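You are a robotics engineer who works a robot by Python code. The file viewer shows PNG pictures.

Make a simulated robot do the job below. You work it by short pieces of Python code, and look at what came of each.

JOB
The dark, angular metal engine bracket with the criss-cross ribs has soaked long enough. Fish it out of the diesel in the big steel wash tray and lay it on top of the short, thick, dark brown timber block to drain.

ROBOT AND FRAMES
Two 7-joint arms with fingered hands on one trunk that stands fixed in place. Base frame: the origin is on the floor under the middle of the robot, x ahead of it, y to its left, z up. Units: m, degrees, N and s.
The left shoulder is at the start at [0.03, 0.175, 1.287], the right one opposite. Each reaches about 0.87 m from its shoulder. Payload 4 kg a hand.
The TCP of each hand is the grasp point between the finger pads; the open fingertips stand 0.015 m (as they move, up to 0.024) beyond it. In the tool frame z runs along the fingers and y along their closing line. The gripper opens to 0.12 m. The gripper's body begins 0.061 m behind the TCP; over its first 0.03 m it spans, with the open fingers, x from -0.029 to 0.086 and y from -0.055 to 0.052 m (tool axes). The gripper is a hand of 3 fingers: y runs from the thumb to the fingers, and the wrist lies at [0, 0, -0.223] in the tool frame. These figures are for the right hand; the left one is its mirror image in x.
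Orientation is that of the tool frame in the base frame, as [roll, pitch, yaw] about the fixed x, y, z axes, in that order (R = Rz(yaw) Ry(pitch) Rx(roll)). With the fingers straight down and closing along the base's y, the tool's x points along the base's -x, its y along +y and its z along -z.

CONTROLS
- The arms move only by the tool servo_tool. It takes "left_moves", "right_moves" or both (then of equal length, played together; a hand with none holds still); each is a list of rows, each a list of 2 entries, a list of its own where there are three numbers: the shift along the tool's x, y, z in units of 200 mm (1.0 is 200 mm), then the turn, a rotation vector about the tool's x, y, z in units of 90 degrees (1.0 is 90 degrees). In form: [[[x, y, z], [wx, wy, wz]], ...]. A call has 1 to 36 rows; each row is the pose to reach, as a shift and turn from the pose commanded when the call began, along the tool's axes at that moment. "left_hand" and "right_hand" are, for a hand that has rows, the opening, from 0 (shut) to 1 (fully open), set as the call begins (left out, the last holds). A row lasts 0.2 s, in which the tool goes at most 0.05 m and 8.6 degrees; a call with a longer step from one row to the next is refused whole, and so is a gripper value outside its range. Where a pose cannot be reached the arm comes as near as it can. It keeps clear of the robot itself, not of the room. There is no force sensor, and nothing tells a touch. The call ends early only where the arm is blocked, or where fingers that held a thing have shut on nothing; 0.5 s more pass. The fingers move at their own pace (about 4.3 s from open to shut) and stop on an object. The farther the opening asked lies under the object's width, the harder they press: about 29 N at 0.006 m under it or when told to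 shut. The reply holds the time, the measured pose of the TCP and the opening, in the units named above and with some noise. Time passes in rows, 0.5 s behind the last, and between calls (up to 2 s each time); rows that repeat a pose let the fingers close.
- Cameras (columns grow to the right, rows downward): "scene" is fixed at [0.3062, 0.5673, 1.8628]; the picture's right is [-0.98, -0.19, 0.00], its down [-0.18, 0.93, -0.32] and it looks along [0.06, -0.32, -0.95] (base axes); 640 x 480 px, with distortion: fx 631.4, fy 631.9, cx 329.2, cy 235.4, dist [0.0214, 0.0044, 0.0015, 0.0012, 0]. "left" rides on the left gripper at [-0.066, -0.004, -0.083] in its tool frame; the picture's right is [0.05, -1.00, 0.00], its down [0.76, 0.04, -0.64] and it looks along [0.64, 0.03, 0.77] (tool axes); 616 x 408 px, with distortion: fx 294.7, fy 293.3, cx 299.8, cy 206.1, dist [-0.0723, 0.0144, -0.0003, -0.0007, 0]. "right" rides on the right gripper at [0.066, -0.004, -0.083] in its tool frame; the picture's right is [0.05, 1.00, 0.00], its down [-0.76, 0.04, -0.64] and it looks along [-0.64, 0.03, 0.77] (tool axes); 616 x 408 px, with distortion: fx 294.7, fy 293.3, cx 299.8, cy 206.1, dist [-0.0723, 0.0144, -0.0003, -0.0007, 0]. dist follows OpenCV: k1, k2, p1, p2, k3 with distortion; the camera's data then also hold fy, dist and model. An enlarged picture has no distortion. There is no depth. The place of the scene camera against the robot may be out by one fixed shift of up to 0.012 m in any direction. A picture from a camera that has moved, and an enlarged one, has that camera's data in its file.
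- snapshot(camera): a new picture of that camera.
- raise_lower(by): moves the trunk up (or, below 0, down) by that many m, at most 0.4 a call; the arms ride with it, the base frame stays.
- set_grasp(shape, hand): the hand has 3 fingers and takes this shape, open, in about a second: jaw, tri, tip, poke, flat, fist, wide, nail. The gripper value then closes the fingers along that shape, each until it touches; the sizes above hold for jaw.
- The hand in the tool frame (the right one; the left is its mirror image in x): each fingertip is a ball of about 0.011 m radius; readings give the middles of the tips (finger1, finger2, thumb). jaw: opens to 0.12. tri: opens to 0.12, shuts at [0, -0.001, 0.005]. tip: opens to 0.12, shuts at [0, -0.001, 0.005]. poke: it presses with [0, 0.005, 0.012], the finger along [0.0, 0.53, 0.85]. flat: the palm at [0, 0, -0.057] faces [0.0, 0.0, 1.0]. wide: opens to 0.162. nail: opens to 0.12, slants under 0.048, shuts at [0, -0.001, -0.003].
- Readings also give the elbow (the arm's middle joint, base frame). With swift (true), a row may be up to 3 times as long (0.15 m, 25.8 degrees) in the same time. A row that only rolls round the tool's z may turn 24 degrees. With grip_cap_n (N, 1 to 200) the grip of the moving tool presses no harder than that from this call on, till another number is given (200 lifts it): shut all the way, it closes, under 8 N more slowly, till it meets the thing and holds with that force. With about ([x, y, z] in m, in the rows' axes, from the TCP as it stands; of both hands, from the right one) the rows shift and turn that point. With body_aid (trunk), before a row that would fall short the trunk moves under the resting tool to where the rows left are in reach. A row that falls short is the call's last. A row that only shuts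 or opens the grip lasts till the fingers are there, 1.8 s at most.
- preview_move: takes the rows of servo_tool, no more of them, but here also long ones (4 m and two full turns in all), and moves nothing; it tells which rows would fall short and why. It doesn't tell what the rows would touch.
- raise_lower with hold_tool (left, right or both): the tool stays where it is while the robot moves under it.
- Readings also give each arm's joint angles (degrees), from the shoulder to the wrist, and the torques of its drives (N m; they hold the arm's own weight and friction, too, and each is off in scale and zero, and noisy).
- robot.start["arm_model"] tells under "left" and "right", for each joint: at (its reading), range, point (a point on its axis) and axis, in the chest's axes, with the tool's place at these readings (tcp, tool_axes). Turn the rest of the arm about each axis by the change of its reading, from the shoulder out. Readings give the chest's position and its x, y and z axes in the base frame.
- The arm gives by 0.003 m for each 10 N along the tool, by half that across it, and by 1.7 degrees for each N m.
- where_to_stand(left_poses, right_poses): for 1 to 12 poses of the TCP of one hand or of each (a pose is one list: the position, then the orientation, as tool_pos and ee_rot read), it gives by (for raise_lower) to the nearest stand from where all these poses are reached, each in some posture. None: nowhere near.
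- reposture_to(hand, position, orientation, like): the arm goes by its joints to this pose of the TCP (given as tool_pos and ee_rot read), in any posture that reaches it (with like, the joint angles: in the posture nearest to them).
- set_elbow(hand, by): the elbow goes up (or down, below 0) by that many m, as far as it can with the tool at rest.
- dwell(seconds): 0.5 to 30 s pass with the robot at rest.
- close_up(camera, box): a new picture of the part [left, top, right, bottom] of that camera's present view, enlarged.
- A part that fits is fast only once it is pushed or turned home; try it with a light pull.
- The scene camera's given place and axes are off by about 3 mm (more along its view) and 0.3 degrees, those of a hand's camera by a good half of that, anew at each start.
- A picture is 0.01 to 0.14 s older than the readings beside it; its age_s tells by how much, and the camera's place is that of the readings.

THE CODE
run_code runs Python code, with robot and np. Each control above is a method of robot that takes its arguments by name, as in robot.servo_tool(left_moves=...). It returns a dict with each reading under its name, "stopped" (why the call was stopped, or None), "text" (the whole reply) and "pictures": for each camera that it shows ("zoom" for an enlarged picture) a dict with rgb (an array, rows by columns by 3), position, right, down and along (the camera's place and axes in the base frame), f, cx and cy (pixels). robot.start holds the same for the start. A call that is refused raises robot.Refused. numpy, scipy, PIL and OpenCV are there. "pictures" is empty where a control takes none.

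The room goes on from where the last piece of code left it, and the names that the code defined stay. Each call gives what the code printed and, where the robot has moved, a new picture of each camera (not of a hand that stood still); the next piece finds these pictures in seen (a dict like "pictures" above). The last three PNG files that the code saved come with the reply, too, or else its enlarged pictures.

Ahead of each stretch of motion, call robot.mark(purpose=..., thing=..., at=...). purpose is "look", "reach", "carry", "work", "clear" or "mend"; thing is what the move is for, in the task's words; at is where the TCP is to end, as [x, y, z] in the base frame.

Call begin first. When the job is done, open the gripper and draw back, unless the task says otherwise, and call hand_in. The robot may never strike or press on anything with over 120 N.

Request:
begin()

```text
The code runs in /workdir/runs/start0.
time_s: 0.0
left_tool_pos: [0.3376, 0.4623, 1.1451]
left_ee_rot: [-179.9, 0.1, 179.9]
left_finger_gap: 0.12
left_shape: jaw
left_fingertips: [[-0.0147, 0.0704, 0.0048], [0.0143, 0.0707, 0.0049], [0.0, -0.0718, 0.0034]]
left_joint angles: [9.9, 16.2, -33.4, 109.4, -8.8, 43.8, 54.5]
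left_joint torques: [-2.4, -9.47, 0.84, -3.12, -0.12, -0.05, -0.03]
left_elbow: [0.1456, 0.3196, 1.5658]
right_tool_pos: [0.4469, 0.012, 1.1452]
right_ee_rot: [-179.9, 0.0, -180.0]
right_finger_gap: 0.1201
right_shape: jaw
right_fingertips: [[0.0155, 0.0697, 0.0051], [-0.0148, 0.0702, 0.0046], [0.0014, -0.0719, 0.0028]]
right_joint angles: [-23.1, 40.7, 4.1, 100.6, -26.8, 51.2, -44.4]
right_joint torques: [-3.67, -17.11, 1.64, -5.79, -0.15, 0.02, -0.13]
right_elbow: [0.2547, -0.1613, 1.5349]
trunk travel left (down, up): [-0.348, 0.192]
chest position: [0.0003, 0.0002, 1.287]
chest axes: [[1.0, 0.0, -0.0003], [0.0, 1.0, -0.0001], [0.0003, 0.0001, 1.0]]
at 0 s; pictures: scene, right, left
```

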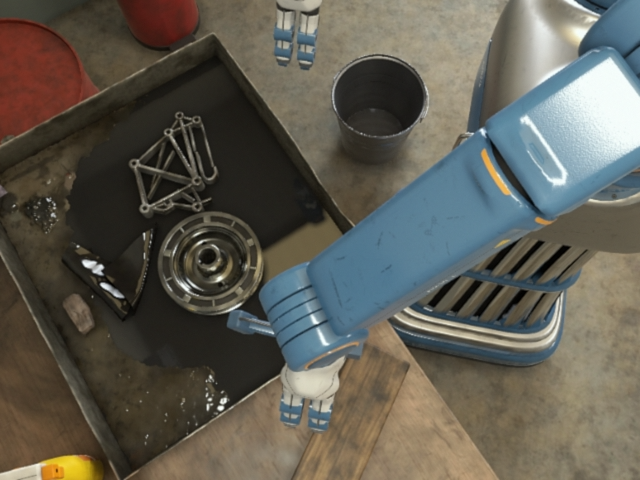

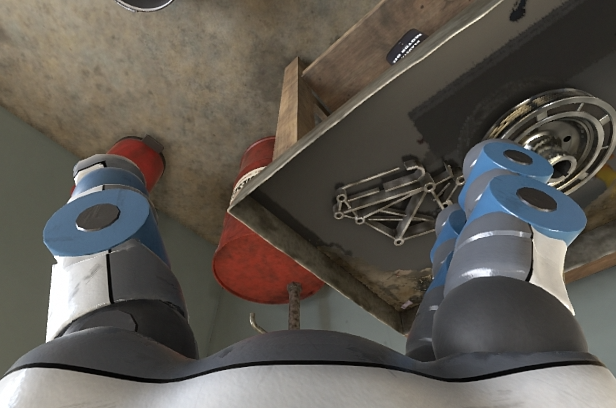

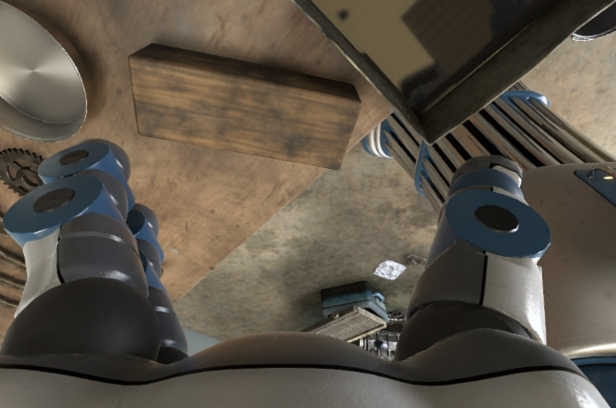

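```python
import json
print(robot.start.keys())
for k,v in robot.start['pictures'].items():
    print(k,{a:b for a,b in v.items() if a!='rgb'})
print(robot.start['arm_model'])
a=robot.close_up(camera='scene',box=[110,95,250,235])
b=robot.close_up(camera='right',box=[320,140,480,260])
print({k:v for k,v in a['pictures']['zoom'].items() if k!='rgb'},a['pictures']['zoom']['rgb'].shape)
print({k:v for k,v in b['pictures']['zoom'].items() if k!='rgb'},b['pictures']['zoom']['rgb'].shape)
```

```text
dict_keys(['stopped', 'text', 'time_s', 'left_tool_pos', 'left_ee_rot', 'left_finger_gap', 'left_shape', 'left_fingertips', 'left_joint angles', 'left_joint torques', 'left_elbow', 'right_tool_pos', 'right_ee_rot', 'right_finger_gap', 'right_shape', 'right_fingertips', 'right_joint angles', 'right_joint torques', 'right_elbow', 'trunk travel left (down, up)', 'chest position', 'chest axes', 'pictures', 'arm_model'])
scene {'position': array([0.3062, 0.5673, 1.8628]), 'right': array([-0.9808, -0.1949,  0.    ]), 'down': array([-0.1844,  0.9281, -0.3234]), 'along': array([ 0.063 , -0.3172, -0.9463]), 'f': 631.4, 'cx': 329.2, 'cy': 235.4, 'fy': 631.9, 'dist': array([0.0214, 0.0044, 0.0015, 0.0012, 0.    ]), 'model': 'radial', 'age_s': 0.025}
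right {'position': array([0.382 , 0.0088, 1.2267]), 'right': array([-5.480e-02,  9.985e-01, -9.000e-04]), 'down': array([0.7651, 0.0425, 0.6426]), 'along': array([ 0.6417,  0.0346, -0.7662]), 'f': 294.7, 'cx': 299.8, 'cy': 206.1, 'fy': 293.3, 'dist': array([-0.0723,  0.0144, -0.0003, -0.0007,  0.    ]), 'model': 'radial', 'age_s': 0.037}
left {'position': array([0.4041, 0.4599, 1.2266]), 'right': array([-5.420e-02, -9.985e-01,  6.000e-04]), 'down': array([-0.7635,  0.0418,  0.6444]), 'along': array([-0.6434,  0.0345, -0.7647]), 'f': 294.7, 'cx': 299.8, 'cy': 206.1, 'fy': 293.3, 'dist': array([-0.0723,  0.0144, -0.0003, -0.0007,  0.    ]), 'model': 'radial', 'age_s': 0.049}
{'left': {'at': [9.94, 16.25, -33.38, 109.41, -8.83, 43.84, 54.47], 'range': [[-129.0, 129.0], [-84.0, 118.0], [-147.0, 147.0], [2.0, 147.0], [-164.0, 164.0], [-115.0, 115.0], [-172.0, 172.0]], 'point': [[0.0296, 0.1201, -0.1501], [0.0296, 0.1749, 0.0002], [0.057, 0.2123, 0.0886], [0.1462, 0.3197, 0.2786], [0.2193, 0.3787, 0.2324], [0.3371, 0.4628, 0.0817], [0.3371, 0.4628, 0.0117]], 'axis': [[-0.0003, 0.3428, 0.9394], [-0.1725, 0.9253, -0.3378], [-0.2753, -0.3745, -0.8854], [-0.6644, 0.7398, -0.1064], [-0.5639, -0.4027, 0.721], [-0.5812, 0.8138, 0.0], [-0.0003, -0.0002, 1.0]], 'slides': [False, False, False, False, False, False, False], 'tcp': [0.3371, 0.4628, -0.1408], 'tool_axes': [[-1.0, 0.0, -0.0003], [0.0, 1.0, 0.0002], [0.0003, 0.0002, -1.0]]}, 'right': {'at': [-23.05, 40.69, 4.1, 100.64, -26.77, 51.24, -44.41], 'range': [[-129.0, 129.0], [-84.0, 118.0], [-147.0, 147.0], [2.0, 147.0], [-164.0, 164.0], [-115.0, 115.0], [-172.0, 172.0]], 'point': [[0.0296, -0.1202, -0.1501], [0.0296, -0.1751, 0.0002], [0.0894, -0.1771, 0.0801], [0.2532, -0.1615, 0.2489], [0.3325, -0.1038, 0.2125], [0.4465, 0.0126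, 0.0817], [0.4466, 0.0126, 0.0117]], 'axis': [[0.0003, 0.343, -0.9394], [-0.3917, 0.8644, 0.3154], [0.5997, -0.0202, 0.8], [-0.4405, 0.8262, 0.3511], [0.546, 0.557, -0.6259], [-0.7143, 0.6998, -0.0002], [0.0004, 0.0, -1.0]], 'slides': [False, False, False, False, False, False, False], 'tcp': [0.4466, 0.0126, -0.1409], 'tool_axes': [[-1.0, 0.0001, -0.0004], [0.0001, 1.0, 0.0], [0.0004, 0.0, -1.0]]}}
{'position': array([0.3062, 0.5673, 1.8628]), 'right': array([-0.9808, -0.1949,  0.    ]), 'down': array([-0.1844,  0.9281, -0.3234]), 'along': array([ 0.063 , -0.3172, -0.9463]), 'f': 2166.1, 'cx': 831.3, 'cy': 481.3, 'age_s': 0.025} (480, 640, 3)
{'position': array([0.382 , 0.0088, 1.2267]), 'right': array([-5.480e-02,  9.985e-01, -9.000e-04]), 'down': array([0.7651, 0.0425, 0.6426]), 'along': array([ 0.6417,  0.0346, -0.7662]), 'f': 973.3, 'cx': -32.6, 'cy': 226.1, 'age_s': 0.037} (411, 616, 3)
at 0 s; pictures: 002_zoom.png, 003_zoom.png
```

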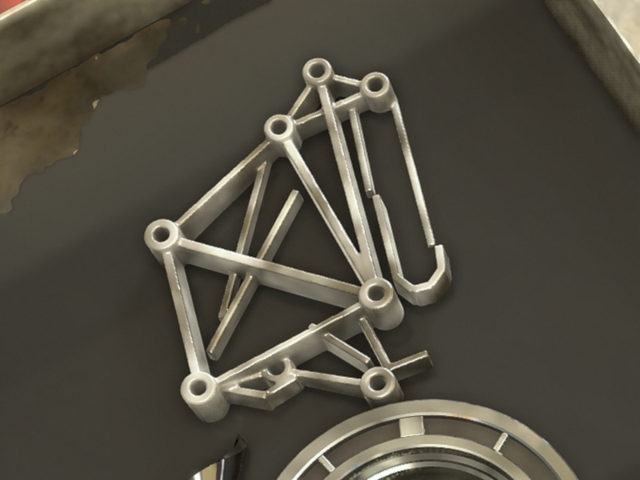

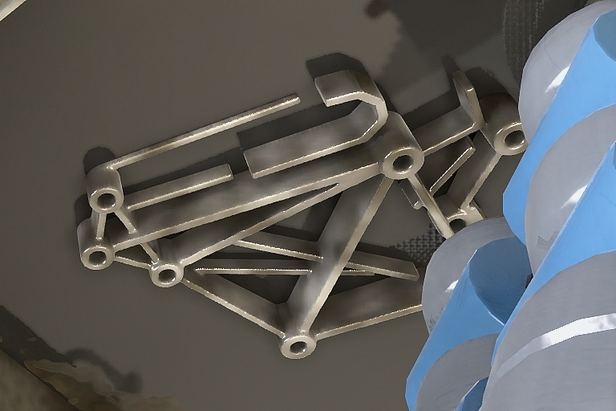

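```python
import cv2
from scipy.spatial.transform import Rotation as Rot
from PIL import Image, ImageDraw
def ray(c,uv):
    u,v=uv
    fy=c.get('fy',c['f'])
    if 'dist' in c and c['dist'] is not None:
        K=np.array([[c['f'],0,c['cx']],[0,fy,c['cy']],[0,0,1.]])
        x,y=cv2.undistortPoints(np.array([[[u,v]]],float),K,np.array(c['dist'],float))[0,0]
    else:
        x,y=(u-c['cx'])/c['f'],(v-c['cy'])/fy
    d=x*np.array(c['right'])+y*np.array(c['down'])+np.array(c['along'])
    return np.array(c['position']),d/np.linalg.norm(d)
def tri(obs):
    A=np.zeros((3,3));b=np.zeros(3);rs=[]
    for c,uv in obs:
        p,d=ray(c,uv);M=np.eye(3)-np.outer(d,d);A+=M;b+=M@p;rs.append((p,M))
    X=np.linalg.solve(A,b)
    return X,[round(float(np.linalg.norm(M@(X-p))),4) for p,M in rs]
def onz(c,uv,z):
    p,d=ray(c,uv);return p+d*(z-p[2])/d[2]
def proj(c,X):
    X=np.atleast_2d(X)-np.array(c['position'])
    P=np.stack([X@np.array(c['right']),X@np.array(c['down']),X@np.array(c['along'])],1)
    K=np.array([[c['f'],0,c['cx']],[0,c.get('fy',c['f']),c['cy']],[0,0,1.]])
    dist=np.array(c['dist'],float) if 'dist' in c else np.zeros(5)
    return cv2.projectPoints(P,np.zeros(3),np.zeros(3),K,dist)[0][:,0]
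np.set_printoptions(precision=4,suppress=True)
zs=a['pictures']['zoom'];zr=b['pictures']['zoom']
S0=robot.start['pictures']['scene'];R0=robot.start['pictures']['right'];L0=robot.start['pictures']['left']
for n,s,r in [('A',(317,69),(96,258)),('B',(375,83),(105,201)),('C',(278,126),(166,274)),('D',(162,234),(297,348)),('E',(377,293),(402,163)),('G',(378,382),(513,139))]:
    print(n,*tri([(zs,s),(zr,r)]))
print('tray corner',tri([(S0,(213,34)),(R0,(229,209))]))
c=robot.close_up(camera='left',box=[100,10,400,210])
d=robot.close_up(camera='scene',box=[260,320,470,480])
e=robot.close_up(camera='scene',box=[0,0,400,300])
```

```text
A [0.6656 0.0818 0.9047] [0.0011, 0.0011]
B [0.6364 0.0819 0.9008] [0.0011, 0.0011]
C [0.6767 0.1153 0.9018] [0.0007, 0.0007]
D [0.7144 0.185  0.9076] [0.0016, 0.0016]
E [0.603  0.1962 0.9099] [0.0013, 0.0013]
G [0.5919 0.2389 0.9056] [0.0013, 0.0013]
tray corner (array([ 0.6407, -0.0714,  0.9297]), [0.0003, 0.0003])
at 0 s; pictures: 004_zoom.png, 005_zoom.png, 006_zoom.png
```

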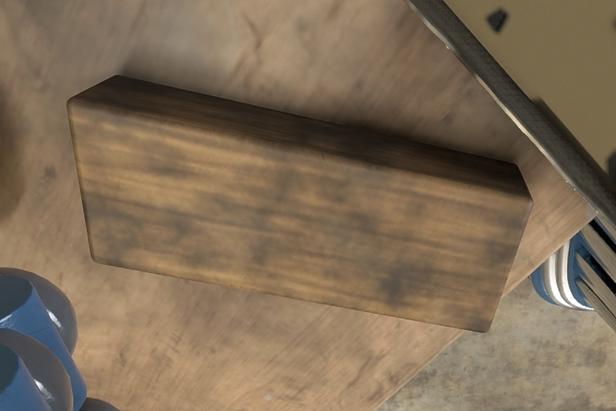

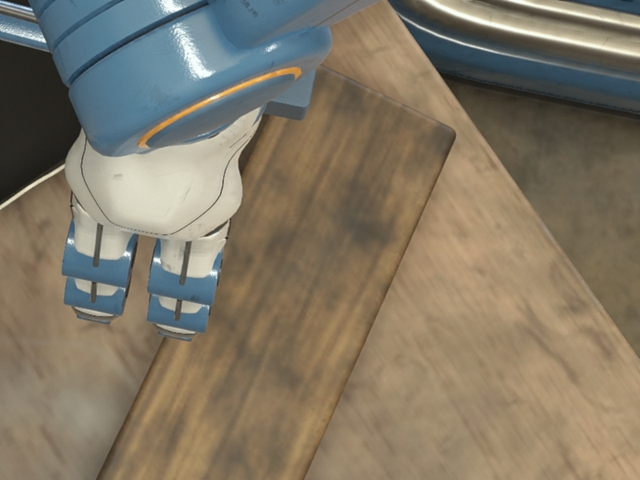

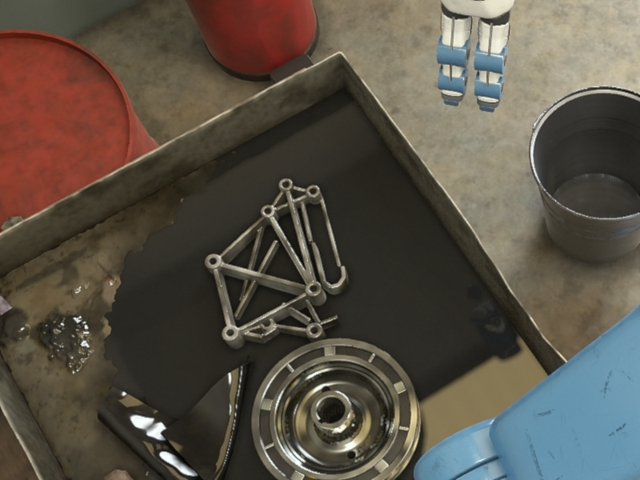

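```python
zl=c['pictures']['zoom'];zb=d['pictures']['zoom']
X,r=tri([(zb,(455,130)),(zl,(489,331))]);print(X,r)
for z in (X[2],):
    for uv in [(68,100),(93,260),(489,331),(533,200)]:
        print(uv,onz(zl,uv,z))
    for uv in [(455,130),(320,65),(304,479),(100,479)]:
        print('s',uv,onz(zb,uv,z))
print('tray corner',onz(L0,(428,142),0.93),onz(S0,(213,34),0.93),onz(S0,(125,479),0.93),onz(S0,(0,145),0.93),onz(S0,(0,225),0.93))
f=robot.close_up(camera='scene',box=[0,170,200,370])
g=robot.close_up(camera='right',box=[220,0,480,170])
h=robot.close_up(camera='left',box=[0,0,250,330])
```

```text
[0.2157 0.4247 0.939 ] [0.0012, 0.0012]
(68, 100) [0.3512 0.6197 0.939 ]
(93, 260) [0.2733 0.641  0.939 ]
(489, 331) [0.2155 0.4235 0.939 ]
(533, 200) [0.2934 0.4038 0.939 ]
s (455, 130) [0.2158 0.4259 0.939 ]
s (320, 65) [0.2847 0.4079 0.939 ]
s (304, 479) [0.2587 0.5936 0.939 ]
s (100, 479) [0.3492 0.6116 0.939 ]
tray corner [0.2415 0.3236 0.93  ] [ 0.6403 -0.0708  0.93  ] [0.5747 0.6552 0.93  ] [0.9265 0.2061 0.93  ] [0.8766 0.3377 0.93  ]
at 0 s; pictures: 007_zoom.png, 008_zoom.png, 009_zoom.png
```

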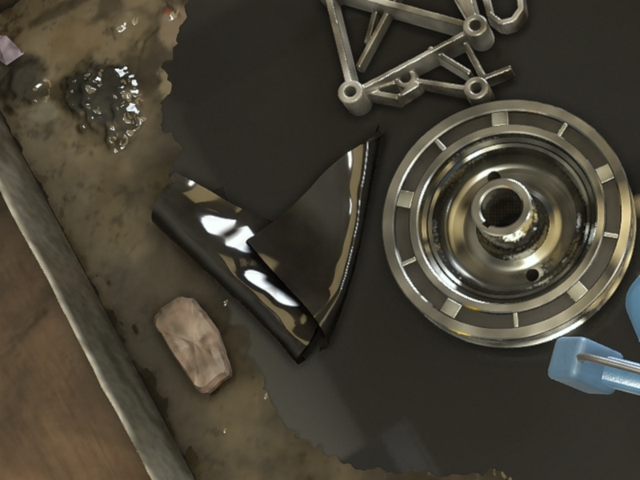

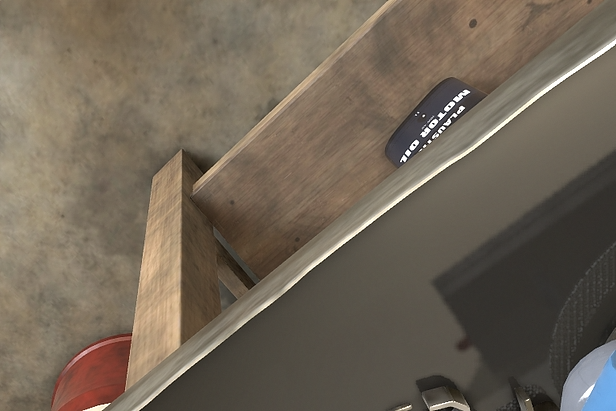

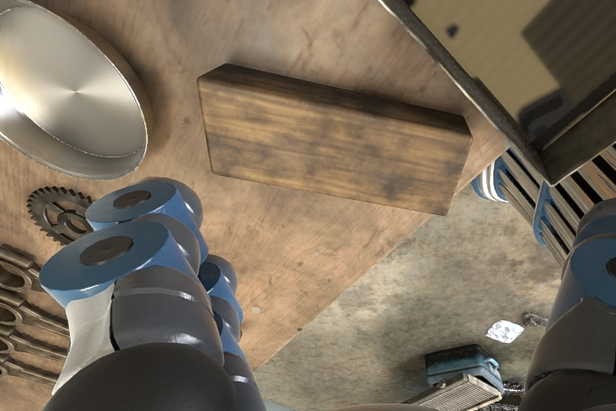

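```python
def ortho(c,cx,cy,z,half=0.12,n=960,grid=0.02):
    # picture: up = +x, left = +y
    ii,jj=np.mgrid[0:n,0:n]
    X=cx+half-(ii+0.5)*2*half/n;Y=cy+half-(jj+0.5)*2*half/n
    P=np.stack([X.ravel(),Y.ravel(),np.full(n*n,z)],1)
    uv=proj(c,P).reshape(n,n,2).astype(np.float32)
    im=cv2.remap(np.ascontiguousarray(c['rgb']).astype(np.uint8),uv[...,0],uv[...,1],cv2.INTER_CUBIC)
    im=Image.fromarray(im);dr=ImageDraw.Draw(im,'RGBA')
    tp=lambda x,y:((cy+half-y)*n/2/half,(cx+half-x)*n/2/half)
    if grid:
        for x in np.arange(np.ceil((cx-half)/grid)*grid,cx+half,grid):
            v=tp(x,0)[1];dr.line([0,v,n,v],fill=(0,255,255,70));dr.text((2,v),f'x{x:.2f}',fill=(255,255,0,255))
        for y in np.arange(np.ceil((cy-half)/grid)*grid,cy+half,grid):
            u=tp(0,y)[0];dr.line([u,0,u,n],fill=(0,255,255,70));dr.text((u+2,2),f'y{y:.2f}',fill=(255,255,0,255))
    return im,dr,tp
zs2=robot.close_up(camera='scene',box=[100,105,260,225])['pictures']['zoom']
im,dr,tp=ortho(zs2,0.65,0.17,0.905);im.save('o1.png')
im,dr,tp=ortho(zr,0.65,0.17,0.905);im.save('o2.png')
# heights of block bottom
def zfit(c,uv,xy):
    p,d=ray(c,uv);t=np.dot(np.array(xy)-p[:2],d[:2])/np.dot(d[:2],d[:2]);return p+t*d
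print(zfit(zl,(118,75),(0.3512,0.6197)),zfit(zl,(517,164),(0.2934,0.4038)))
print('boss bottoms',zfit(zr,(390,130),(0.603,0.1962)),zfit(zs,(210,405),onz(zs,(199,387),0.907)[:2]),zfit(zs,(385,312),(0.603,0.1962)))
print(onz(zs,(199,387),0.907))
```

```text
[0.3509 0.6196 0.8815] [0.2934 0.4038 0.8823]
boss bottoms [0.6022 0.1972 0.8897] [0.6732 0.2597 0.8847] [0.6029 0.1962 0.885 ]
[0.6726 0.259  0.907 ]
at 0 s; pictures: o1.png, o2.png
```

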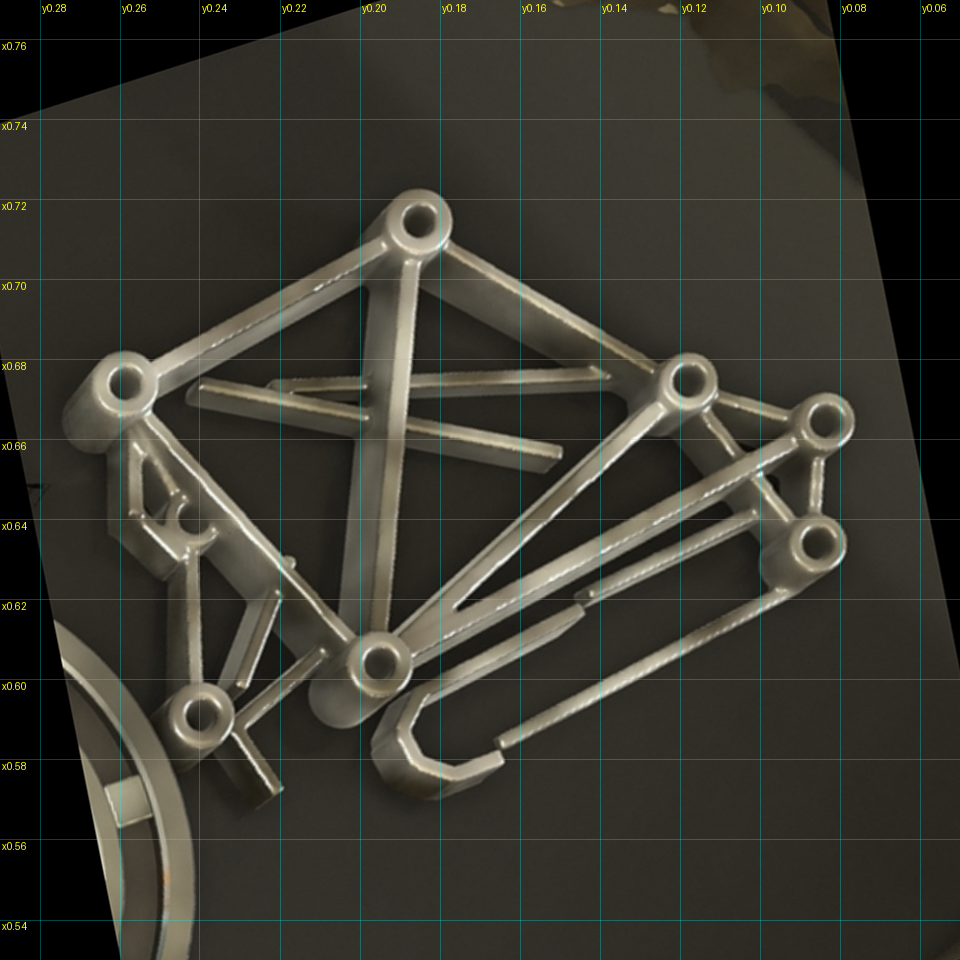

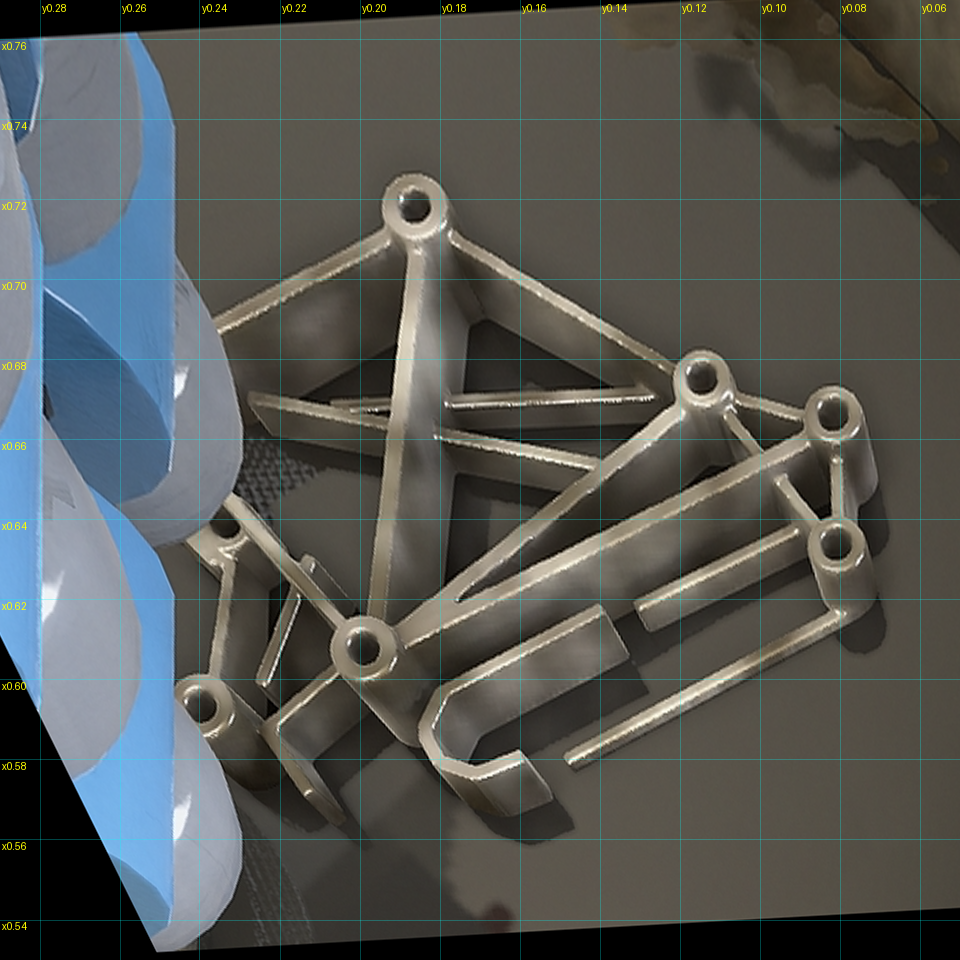

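```python
Bs=dict(A=(0.665,0.083),B=(0.634,0.084),C=(0.675,0.117),D=(0.7145,0.185),E=(0.604,0.196),F=(0.674,0.259),G=(0.591,0.239))
ribs=[(Bs['D'],Bs['F'],.004,.02),(Bs['C'],Bs['D'],.0035,.018),(Bs['D'],Bs['E'],.004,.021),(Bs['E'],Bs['F'],.003,.02),(Bs['C'],Bs['E'],.004,.018),(Bs['A'],Bs['E'],.004,.018),
(Bs['A'],Bs['C'],.003,.014),(Bs['A'],Bs['B'],.003,.014),(Bs['B'],Bs['C'],.003,.016),((.673,.222),(.676,.135),.003,.008),((.675,.236),(.659,.147),.004,.009),
((.624,.09),(.587,.16),.003,.004),((.643,.098),(.622,.141),.003,.008),((.617,.144),(.594,.184),.003,.016),((.594,.184),(.579,.187),.003,.016),((.579,.187),(.578,.165),.003,.016),
((.607,.209),(.588,.231),.003,.014),((.588,.231),(.572,.22),.003,.014),((.622,.22),(.598,.23),.003,.008),((.633,.242),(.598,.241),.003,.014),((.662,.256),(.641,.256),.003,.014),((.641,.256),(.63,.244),.003,.014),((.662,.256),(.635,.24),.003,.012)]
M=0;Cm=np.zeros(2)
for p,q,t,hh in ribs:
    m=np.linalg.norm(np.subtract(p,q))*t*hh;M+=m;Cm+=m*(np.add(p,q)/2)
for p in Bs.values():
    m=np.pi*(.008**2-.004**2)*.022;M+=m;Cm+=m*np.array(p)
print(M*1e6,'cm3',Cm/M)
def Rdown(az):
    # fingers down, tool y (thumb->fingers) at azimuth az in the base frame
    y=np.array([np.cos(np.radians(az)),np.sin(np.radians(az)),0]);z=np.array([0,0,-1.])
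    return np.stack([np.cross(y,z),y,z],1)
cmd={'p':np.array([0.3374,0.4625,1.1452]),'R':Rdown(90)}
def rows_for(poses):
    out=[]
    for p,Rm in poses:
        out.append([list(map(float,cmd['R'].T@(np.array(p)-cmd['p'])/0.2)),list(map(float,Rot.from_matrix(cmd['R'].T@Rm).as_rotvec(degrees=True)/90))])
    return out
def path(ctrl,R1,n,r0=0.,r1=1.):
    # Bezier from the commanded pose through control points, eased in and out by arc length
    P=np.array([cmd['p']]+[np.array(c,float) for c in ctrl])
    def bez(t):
        Q=P.copy()
        while len(Q)>1:Q=Q[:-1]*(1-t)+Q[1:]*t
        return Q[0]
    ts=np.linspace(0,1,400);pts=np.array([bez(t) for t in ts]);L=np.r_[0,np.cumsum(np.linalg.norm(np.diff(pts,axis=0),axis=1))]
    rv=Rot.from_matrix(cmd['R'].T@R1).as_rotvec();out=[]
    for i in range(1,n+1):
        t=i/n;s=3*t*t-2*t**3
        p=bez(np.interp(s*L[-1],L,ts)) if L[-1]>1e-9 else P[-1]
        k=np.clip((s-r0)/(r1-r0),0,1)
        out.append((p,cmd['R']@Rot.from_rotvec(rv*k).as_matrix()))
    return out
def steps(poses):
    ps=[(cmd['p'],cmd['R'])]+list(poses)
    return max(np.linalg.norm(b[0]-a[0]) for a,b in zip(ps,ps[1:])),max(np.degrees(Rot.from_matrix(a[1].T@b[1]).magnitude()) for a,b in zip(ps,ps[1:]))
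def show(r):
    for k in ['stopped','time_s','left_tool_pos','left_ee_rot','left_finger_gap','left_fingertips','left_joint angles','left_joint torques','left_elbow','chest position']:print(k,r.get(k))
def go(poses,**kw):
    r=robot.servo_tool(left_moves=rows_for(poses),**kw)
    cmd['p'],cmd['R']=np.array(poses[-1][0]),poses[-1][1]
    show(r);return r
pp=path([(0.60,0.20,1.12),(0.644,0.181,0.99)],Rdown(3.5),19)
print(steps(pp))
print(robot.preview_move(left_moves=rows_for(pp+[((0.644,0.181,0.89),Rdown(3.5)),((0.644,0.181,1.02),Rdown(3.5)),((0.45,0.35,1.02),Rdown(-5)),((0.285,0.525,1.02),Rdown(-12)),((0.285,0.525,0.945),Rdown(-12))]))['text'])
print('flywheel hub',tri([(S0,(207,257)),(R0,(562,168))]))
```

```text
90.39070259635302 cm3 [0.65  0.174]
(np.float64(0.03663554153258885), np.float64(6.8226417845166925))
every row is in reach
left fingertips at the last pose, as now bent (base frame): [[0.351, 0.496, 0.94], [0.358, 0.525, 0.94], [0.215, 0.54, 0.942]]
flywheel hub (array([0.5426, 0.3295, 0.9439]), [0.0002, 0.0002])
at 0 s; pictures: scene
```

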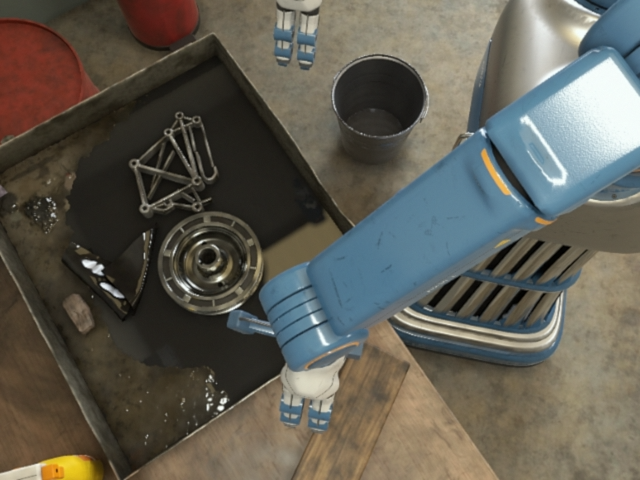

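```python
robot.mark(purpose='reach',thing='engine bracket',at=[0.644,0.181,0.895])
r=robot.set_grasp(shape='wide',hand='left');show(r)
r=go(pp,left_hand=1.0)
```

```text
stopped None
time_s 0.9
left_tool_pos [0.3376, 0.4622, 1.1451]
left_ee_rot [-179.9, 0.1, 179.9]
left_finger_gap 0.1613
left_fingertips [[-0.0152, 0.087, -0.0059], [0.0153, 0.0864, -0.0058], [0.0002, -0.0911, -0.0123]]
left_joint angles [9.9, 16.2, -33.4, 109.4, -8.8, 43.8, 54.5]
left_joint torques [-2.5, -9.83, 0.92, -3.11, -0.08, -0.04, -0.06]
left_elbow [0.1456, 0.3196, 1.5658]
chest position [0.0004, 0.0002, 1.287]
stopped None
time_s 5.2
left_tool_pos [0.6453, 0.1807, 0.9893]
left_ee_rot [-179.9, -0.1, 93.8]
left_finger_gap 0.1618
left_fingertips [[-0.0154, 0.0882, -0.0077], [0.0151, 0.0878, -0.0075], [0.0001, -0.0918, -0.0127]]
left_joint angles [0.9, 74.6, -5.2, 45.1, -17.4, 60.8, 10.2]
left_joint torques [-6.67, -19.49, 1.27, -3.48, -0.07, -0.12, -0.01]
left_elbow [0.3606, 0.1996, 1.3328]
chest position [0.0005, 0.0001, 1.287]
at 5 s; pictures: scene, left
```

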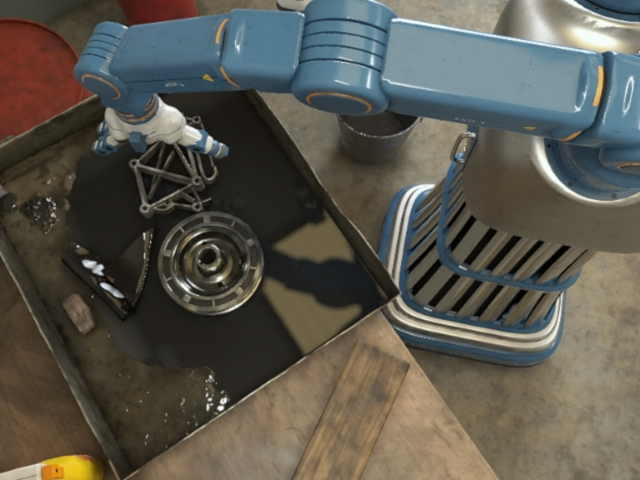

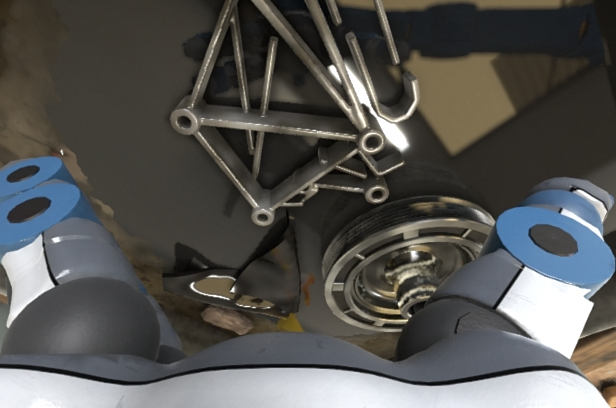

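```python
L1=seen['left'];S1=seen['scene']
z1=robot.close_up(camera='left',box=[155,20,440,235])['pictures']['zoom']
z2=robot.close_up(camera='left',box=[310,20,450,160])['pictures']['zoom']
z3=robot.close_up(camera='right',box=[375,145,465,205])['pictures']['zoom']
```

```text
at 5 s; pictures: 016_zoom.png, 017_zoom.png, 018_zoom.png
```

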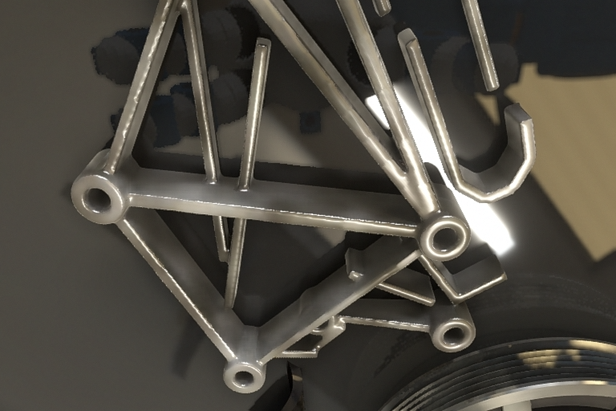

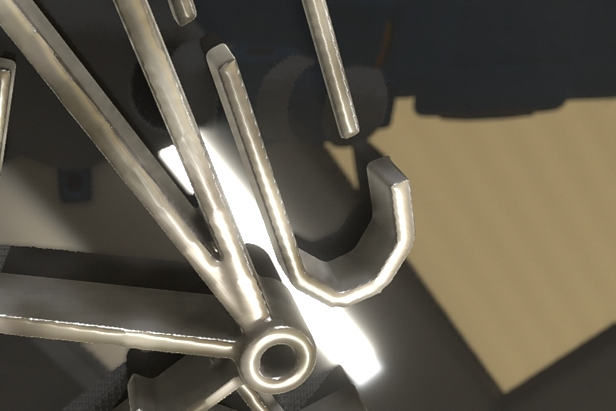

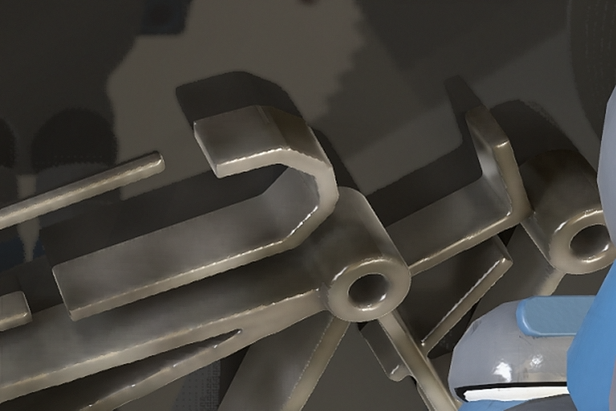

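```python
P={}
for n,obs in dict(
 D=[(z1,(97,200)),(zr,(297,348)),(zs,(162,234))],
 E=[(z1,(445,239)),(z3,(368,290)),(zs,(377,293))],
 G=[(z1,(454,336)),(z3,(590,241)),(zs,(378,382))],
 F=[(z1,(243,378)),(zs,(199,387))],
 hooktip_top=[(z2,(401,184)),(z3,(219,171)),(zs,(439,246))],
 hooktip_bot=[(z2,(388,157)),(z3,(194,123))],
 hookin_top=[(z2,(228,63)),(z3,(73,315)),(zs,(377,196))],
 hookin_bot=[(z2,(224,44)),(z3,(54,266))],
 apex_out=[(z2,(413,245)),(z3,(287,147))],
 apex2_out=[(z2,(382,292)),(z3,(330,165))],
 rodtip=[(z2,(349,135)),(z3,(162,162)),(zs,(431,244))],
).items():
    P[n]=tri(obs)[0];print(n,*tri(obs),'| hands only',*tri(obs[:2]))
im,dr,tp=ortho(z1,0.645,0.19,0.909,half=0.1,grid=0.01);im.save('o1.png')
im,dr,tp=ortho(z2,0.59,0.18,P['hooktip_top'][2],half=0.04,n=640,grid=0.01);im.save('o2.png')
print('E bottom',zfit(z3,(340,214),P['E'][:2]))
```

```text
D [0.7132 0.1856 0.9091] [0.0014, 0.0024, 0.0012] | hands only [0.711  0.1834 0.9131] [0.0016, 0.0016]
E [0.6011 0.1965 0.9128] [0.0015, 0.0023, 0.0014] | hands only [0.6008 0.1944 0.9156] [0.0014, 0.0014]
G [0.5897 0.2393 0.909 ] [0.0018, 0.0025, 0.0014] | hands only [0.5894 0.2365 0.912 ] [0.0015, 0.0015]
F [0.6706 0.2607 0.9123] [0.0001, 0.0001] | hands only [0.6706 0.2607 0.9123] [0.0001, 0.0001]
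hooktip_top [0.5808 0.1625 0.9033] [0.0016, 0.0022, 0.0016] | hands only [0.5805 0.1609 0.9059] [0.0013, 0.0013]
hooktip_bot [0.5789 0.1598 0.8907] [0.0014, 0.0014] | hands only [0.5789 0.1598 0.8907] [0.0014, 0.0014]
hookin_top [0.6178 0.1422 0.9025] [0.0013, 0.002, 0.0015] | hands only [0.6173 0.1409 0.9053] [0.001, 0.001]
hookin_bot [0.6159 0.1401 0.8897] [0.0012, 0.0012] | hands only [0.6159 0.1401 0.8897] [0.0012, 0.0012]
apex_out [0.5746 0.1729 0.9056] [0.0014, 0.0014] | hands only [0.5746 0.1729 0.9056] [0.0014, 0.0014]
apex2_out [0.5784 0.1829 0.9054] [0.0016, 0.0016] | hands only [0.5784 0.1829 0.9054] [0.0016, 0.0016]
rodtip [0.5886 0.1568 0.8891] [0.0015, 0.0018, 0.0012] | hands only [0.5882 0.1557 0.891 ] [0.0013, 0.0013]
E bottom [0.6009 0.1968 0.8876]
at 5 s; pictures: o1.png, o2.png
```

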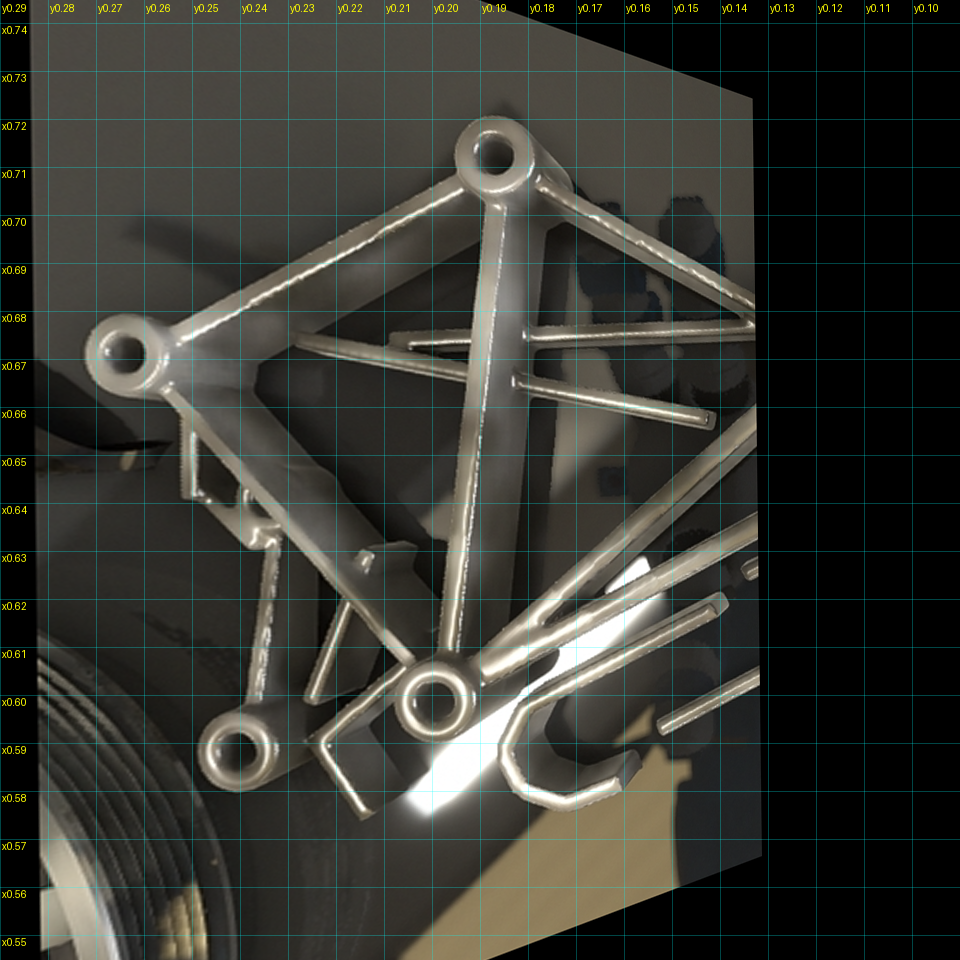

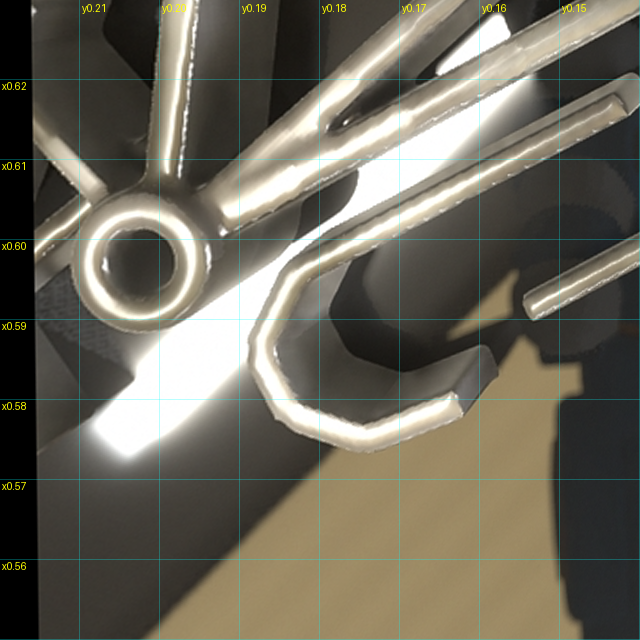

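```python
q=robot.snapshot(camera='right')['pictures']['right']
print(proj(q,[[0.554,0.175,1.002],[0.733,0.171,0.997]]))
q1=robot.close_up(camera='right',box=[340,190,530,340])['pictures']['zoom']
q2=robot.close_up(camera='scene',box=[85,80,245,200])['pictures']['zoom']
q3=robot.close_up(camera='scene',box=[260,320,470,480])['pictures']['zoom']
```

```text
[[456.6372 200.3454]
 [401.6946 296.7499]]
at 5 s; pictures: 020_zoom.png, 021_zoom.png, 022_zoom.png
```

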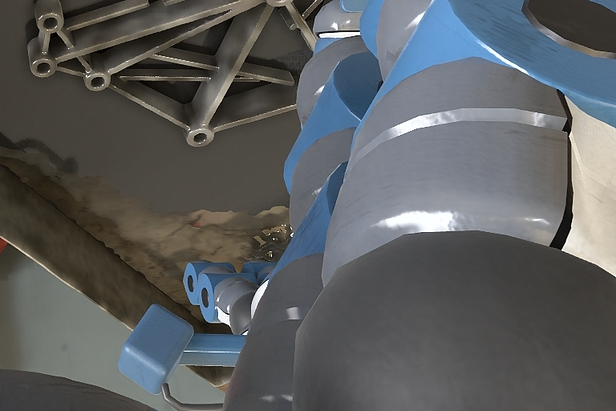

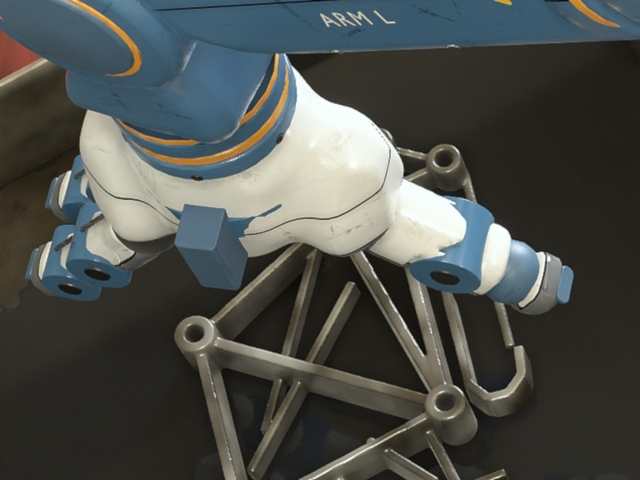

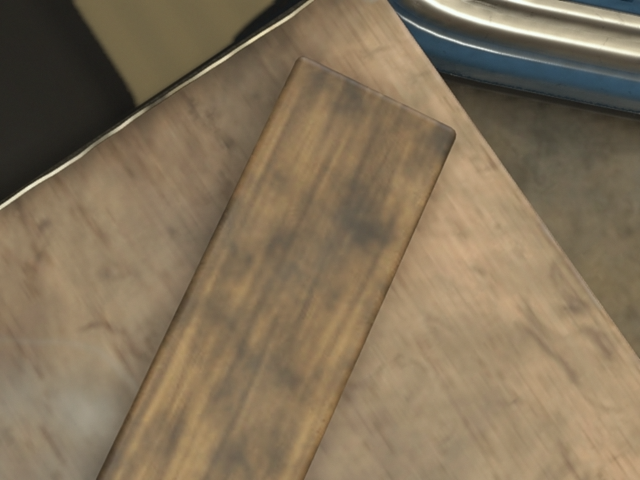

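```python
def pose_of(r,h='left'):
    return np.array(r[h+'_tool_pos']),Rot.from_euler('xyz',r[h+'_ee_rot'],degrees=True).as_matrix()
def on_toolx(c,uv,x,pose):
    p,d=ray(c,uv);p=pose[1].T@(p-pose[0]);d=pose[1].T@d
    return p+d*(x-p[0])/d[0]
T1=pose_of(r);T0=pose_of(robot.start)
for w in (0.012,0.014,0.016):
    print('w',w)
    print(' wide thumb joint',on_toolx(L1,(552,239),-w,T1),on_toolx(q2,(445,278),w,T1),'tip',on_toolx(q2,(535,285),0,T1))
    print(' wide finger joints',on_toolx(L1,(29,210),-0.015-w,T1),on_toolx(L1,(24,173),-0.015-w,T1))
    print(' jaw thumb joint',on_toolx(L0,(496,217),-w,T0))
    print(' jaw finger joints',on_toolx(L0,(55,199),-0.015-w,T0),on_toolx(L0,(74,157),-0.015-w,T0))
for uv in [(301,57),(456,131),(304,479),(100,479)]:print(onz(q3,uv,0.939))
```

```text
w 0.012
 wide thumb joint [-0.012  -0.0658 -0.0356] [ 0.012  -0.0615 -0.024 ] tip [-0.     -0.0895 -0.0017]
 wide finger joints [-0.027   0.0619 -0.0339] [-0.027   0.077  -0.0165]
 jaw thumb joint [-0.012  -0.0525 -0.0245]
 jaw finger joints [-0.027   0.0592 -0.0281] [-0.027   0.0671 -0.0076]
w 0.014
 wide thumb joint [-0.014  -0.0636 -0.0373] [ 0.014  -0.0628 -0.0283] tip [-0.     -0.0895 -0.0017]
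 wide finger joints [-0.029   0.0586 -0.0364] [-0.029   0.0729 -0.0199]
 jaw thumb joint [-0.014  -0.0507 -0.0266]
 jaw finger joints [-0.029   0.0561 -0.0308] [-0.029   0.0636 -0.0113]
w 0.016
 wide thumb joint [-0.016  -0.0614 -0.0391] [ 0.016  -0.064  -0.0326] tip [-0.     -0.0895 -0.0017]
 wide finger joints [-0.031   0.0552 -0.0389] [-0.031   0.0688 -0.0233]
 jaw thumb joint [-0.016  -0.0488 -0.0287]
 jaw finger joints [-0.031   0.053  -0.0335] [-0.031   0.0601 -0.015 ]
[0.2944 0.4059 0.939 ]
[0.2152 0.4263 0.939 ]
[0.2587 0.5936 0.939 ]
[0.3492 0.6116 0.939 ]
at 5 s; pictures: none, as the robot has not moved
```

```python
w1=robot.close_up(camera='left',box=[205,30,385,180])['pictures']['zoom']
w2=robot.close_up(camera='scene',box=[125,150,215,220])['pictures']['zoom']
w3=robot.close_up(camera='right',box=[355,178,450,248])['pictures']['zoom']
for i,w in enumerate((w1,w2,w3)):
    Image.fromarray(w['rgb'].astype(np.uint8)).resize((w['rgb'].shape[1]*2,w['rgb'].shape[0]*2),Image.LANCZOS).save(f'w{i}.png')
```

```text
at 5 s; pictures: w0.png, w1.png, w2.png
```

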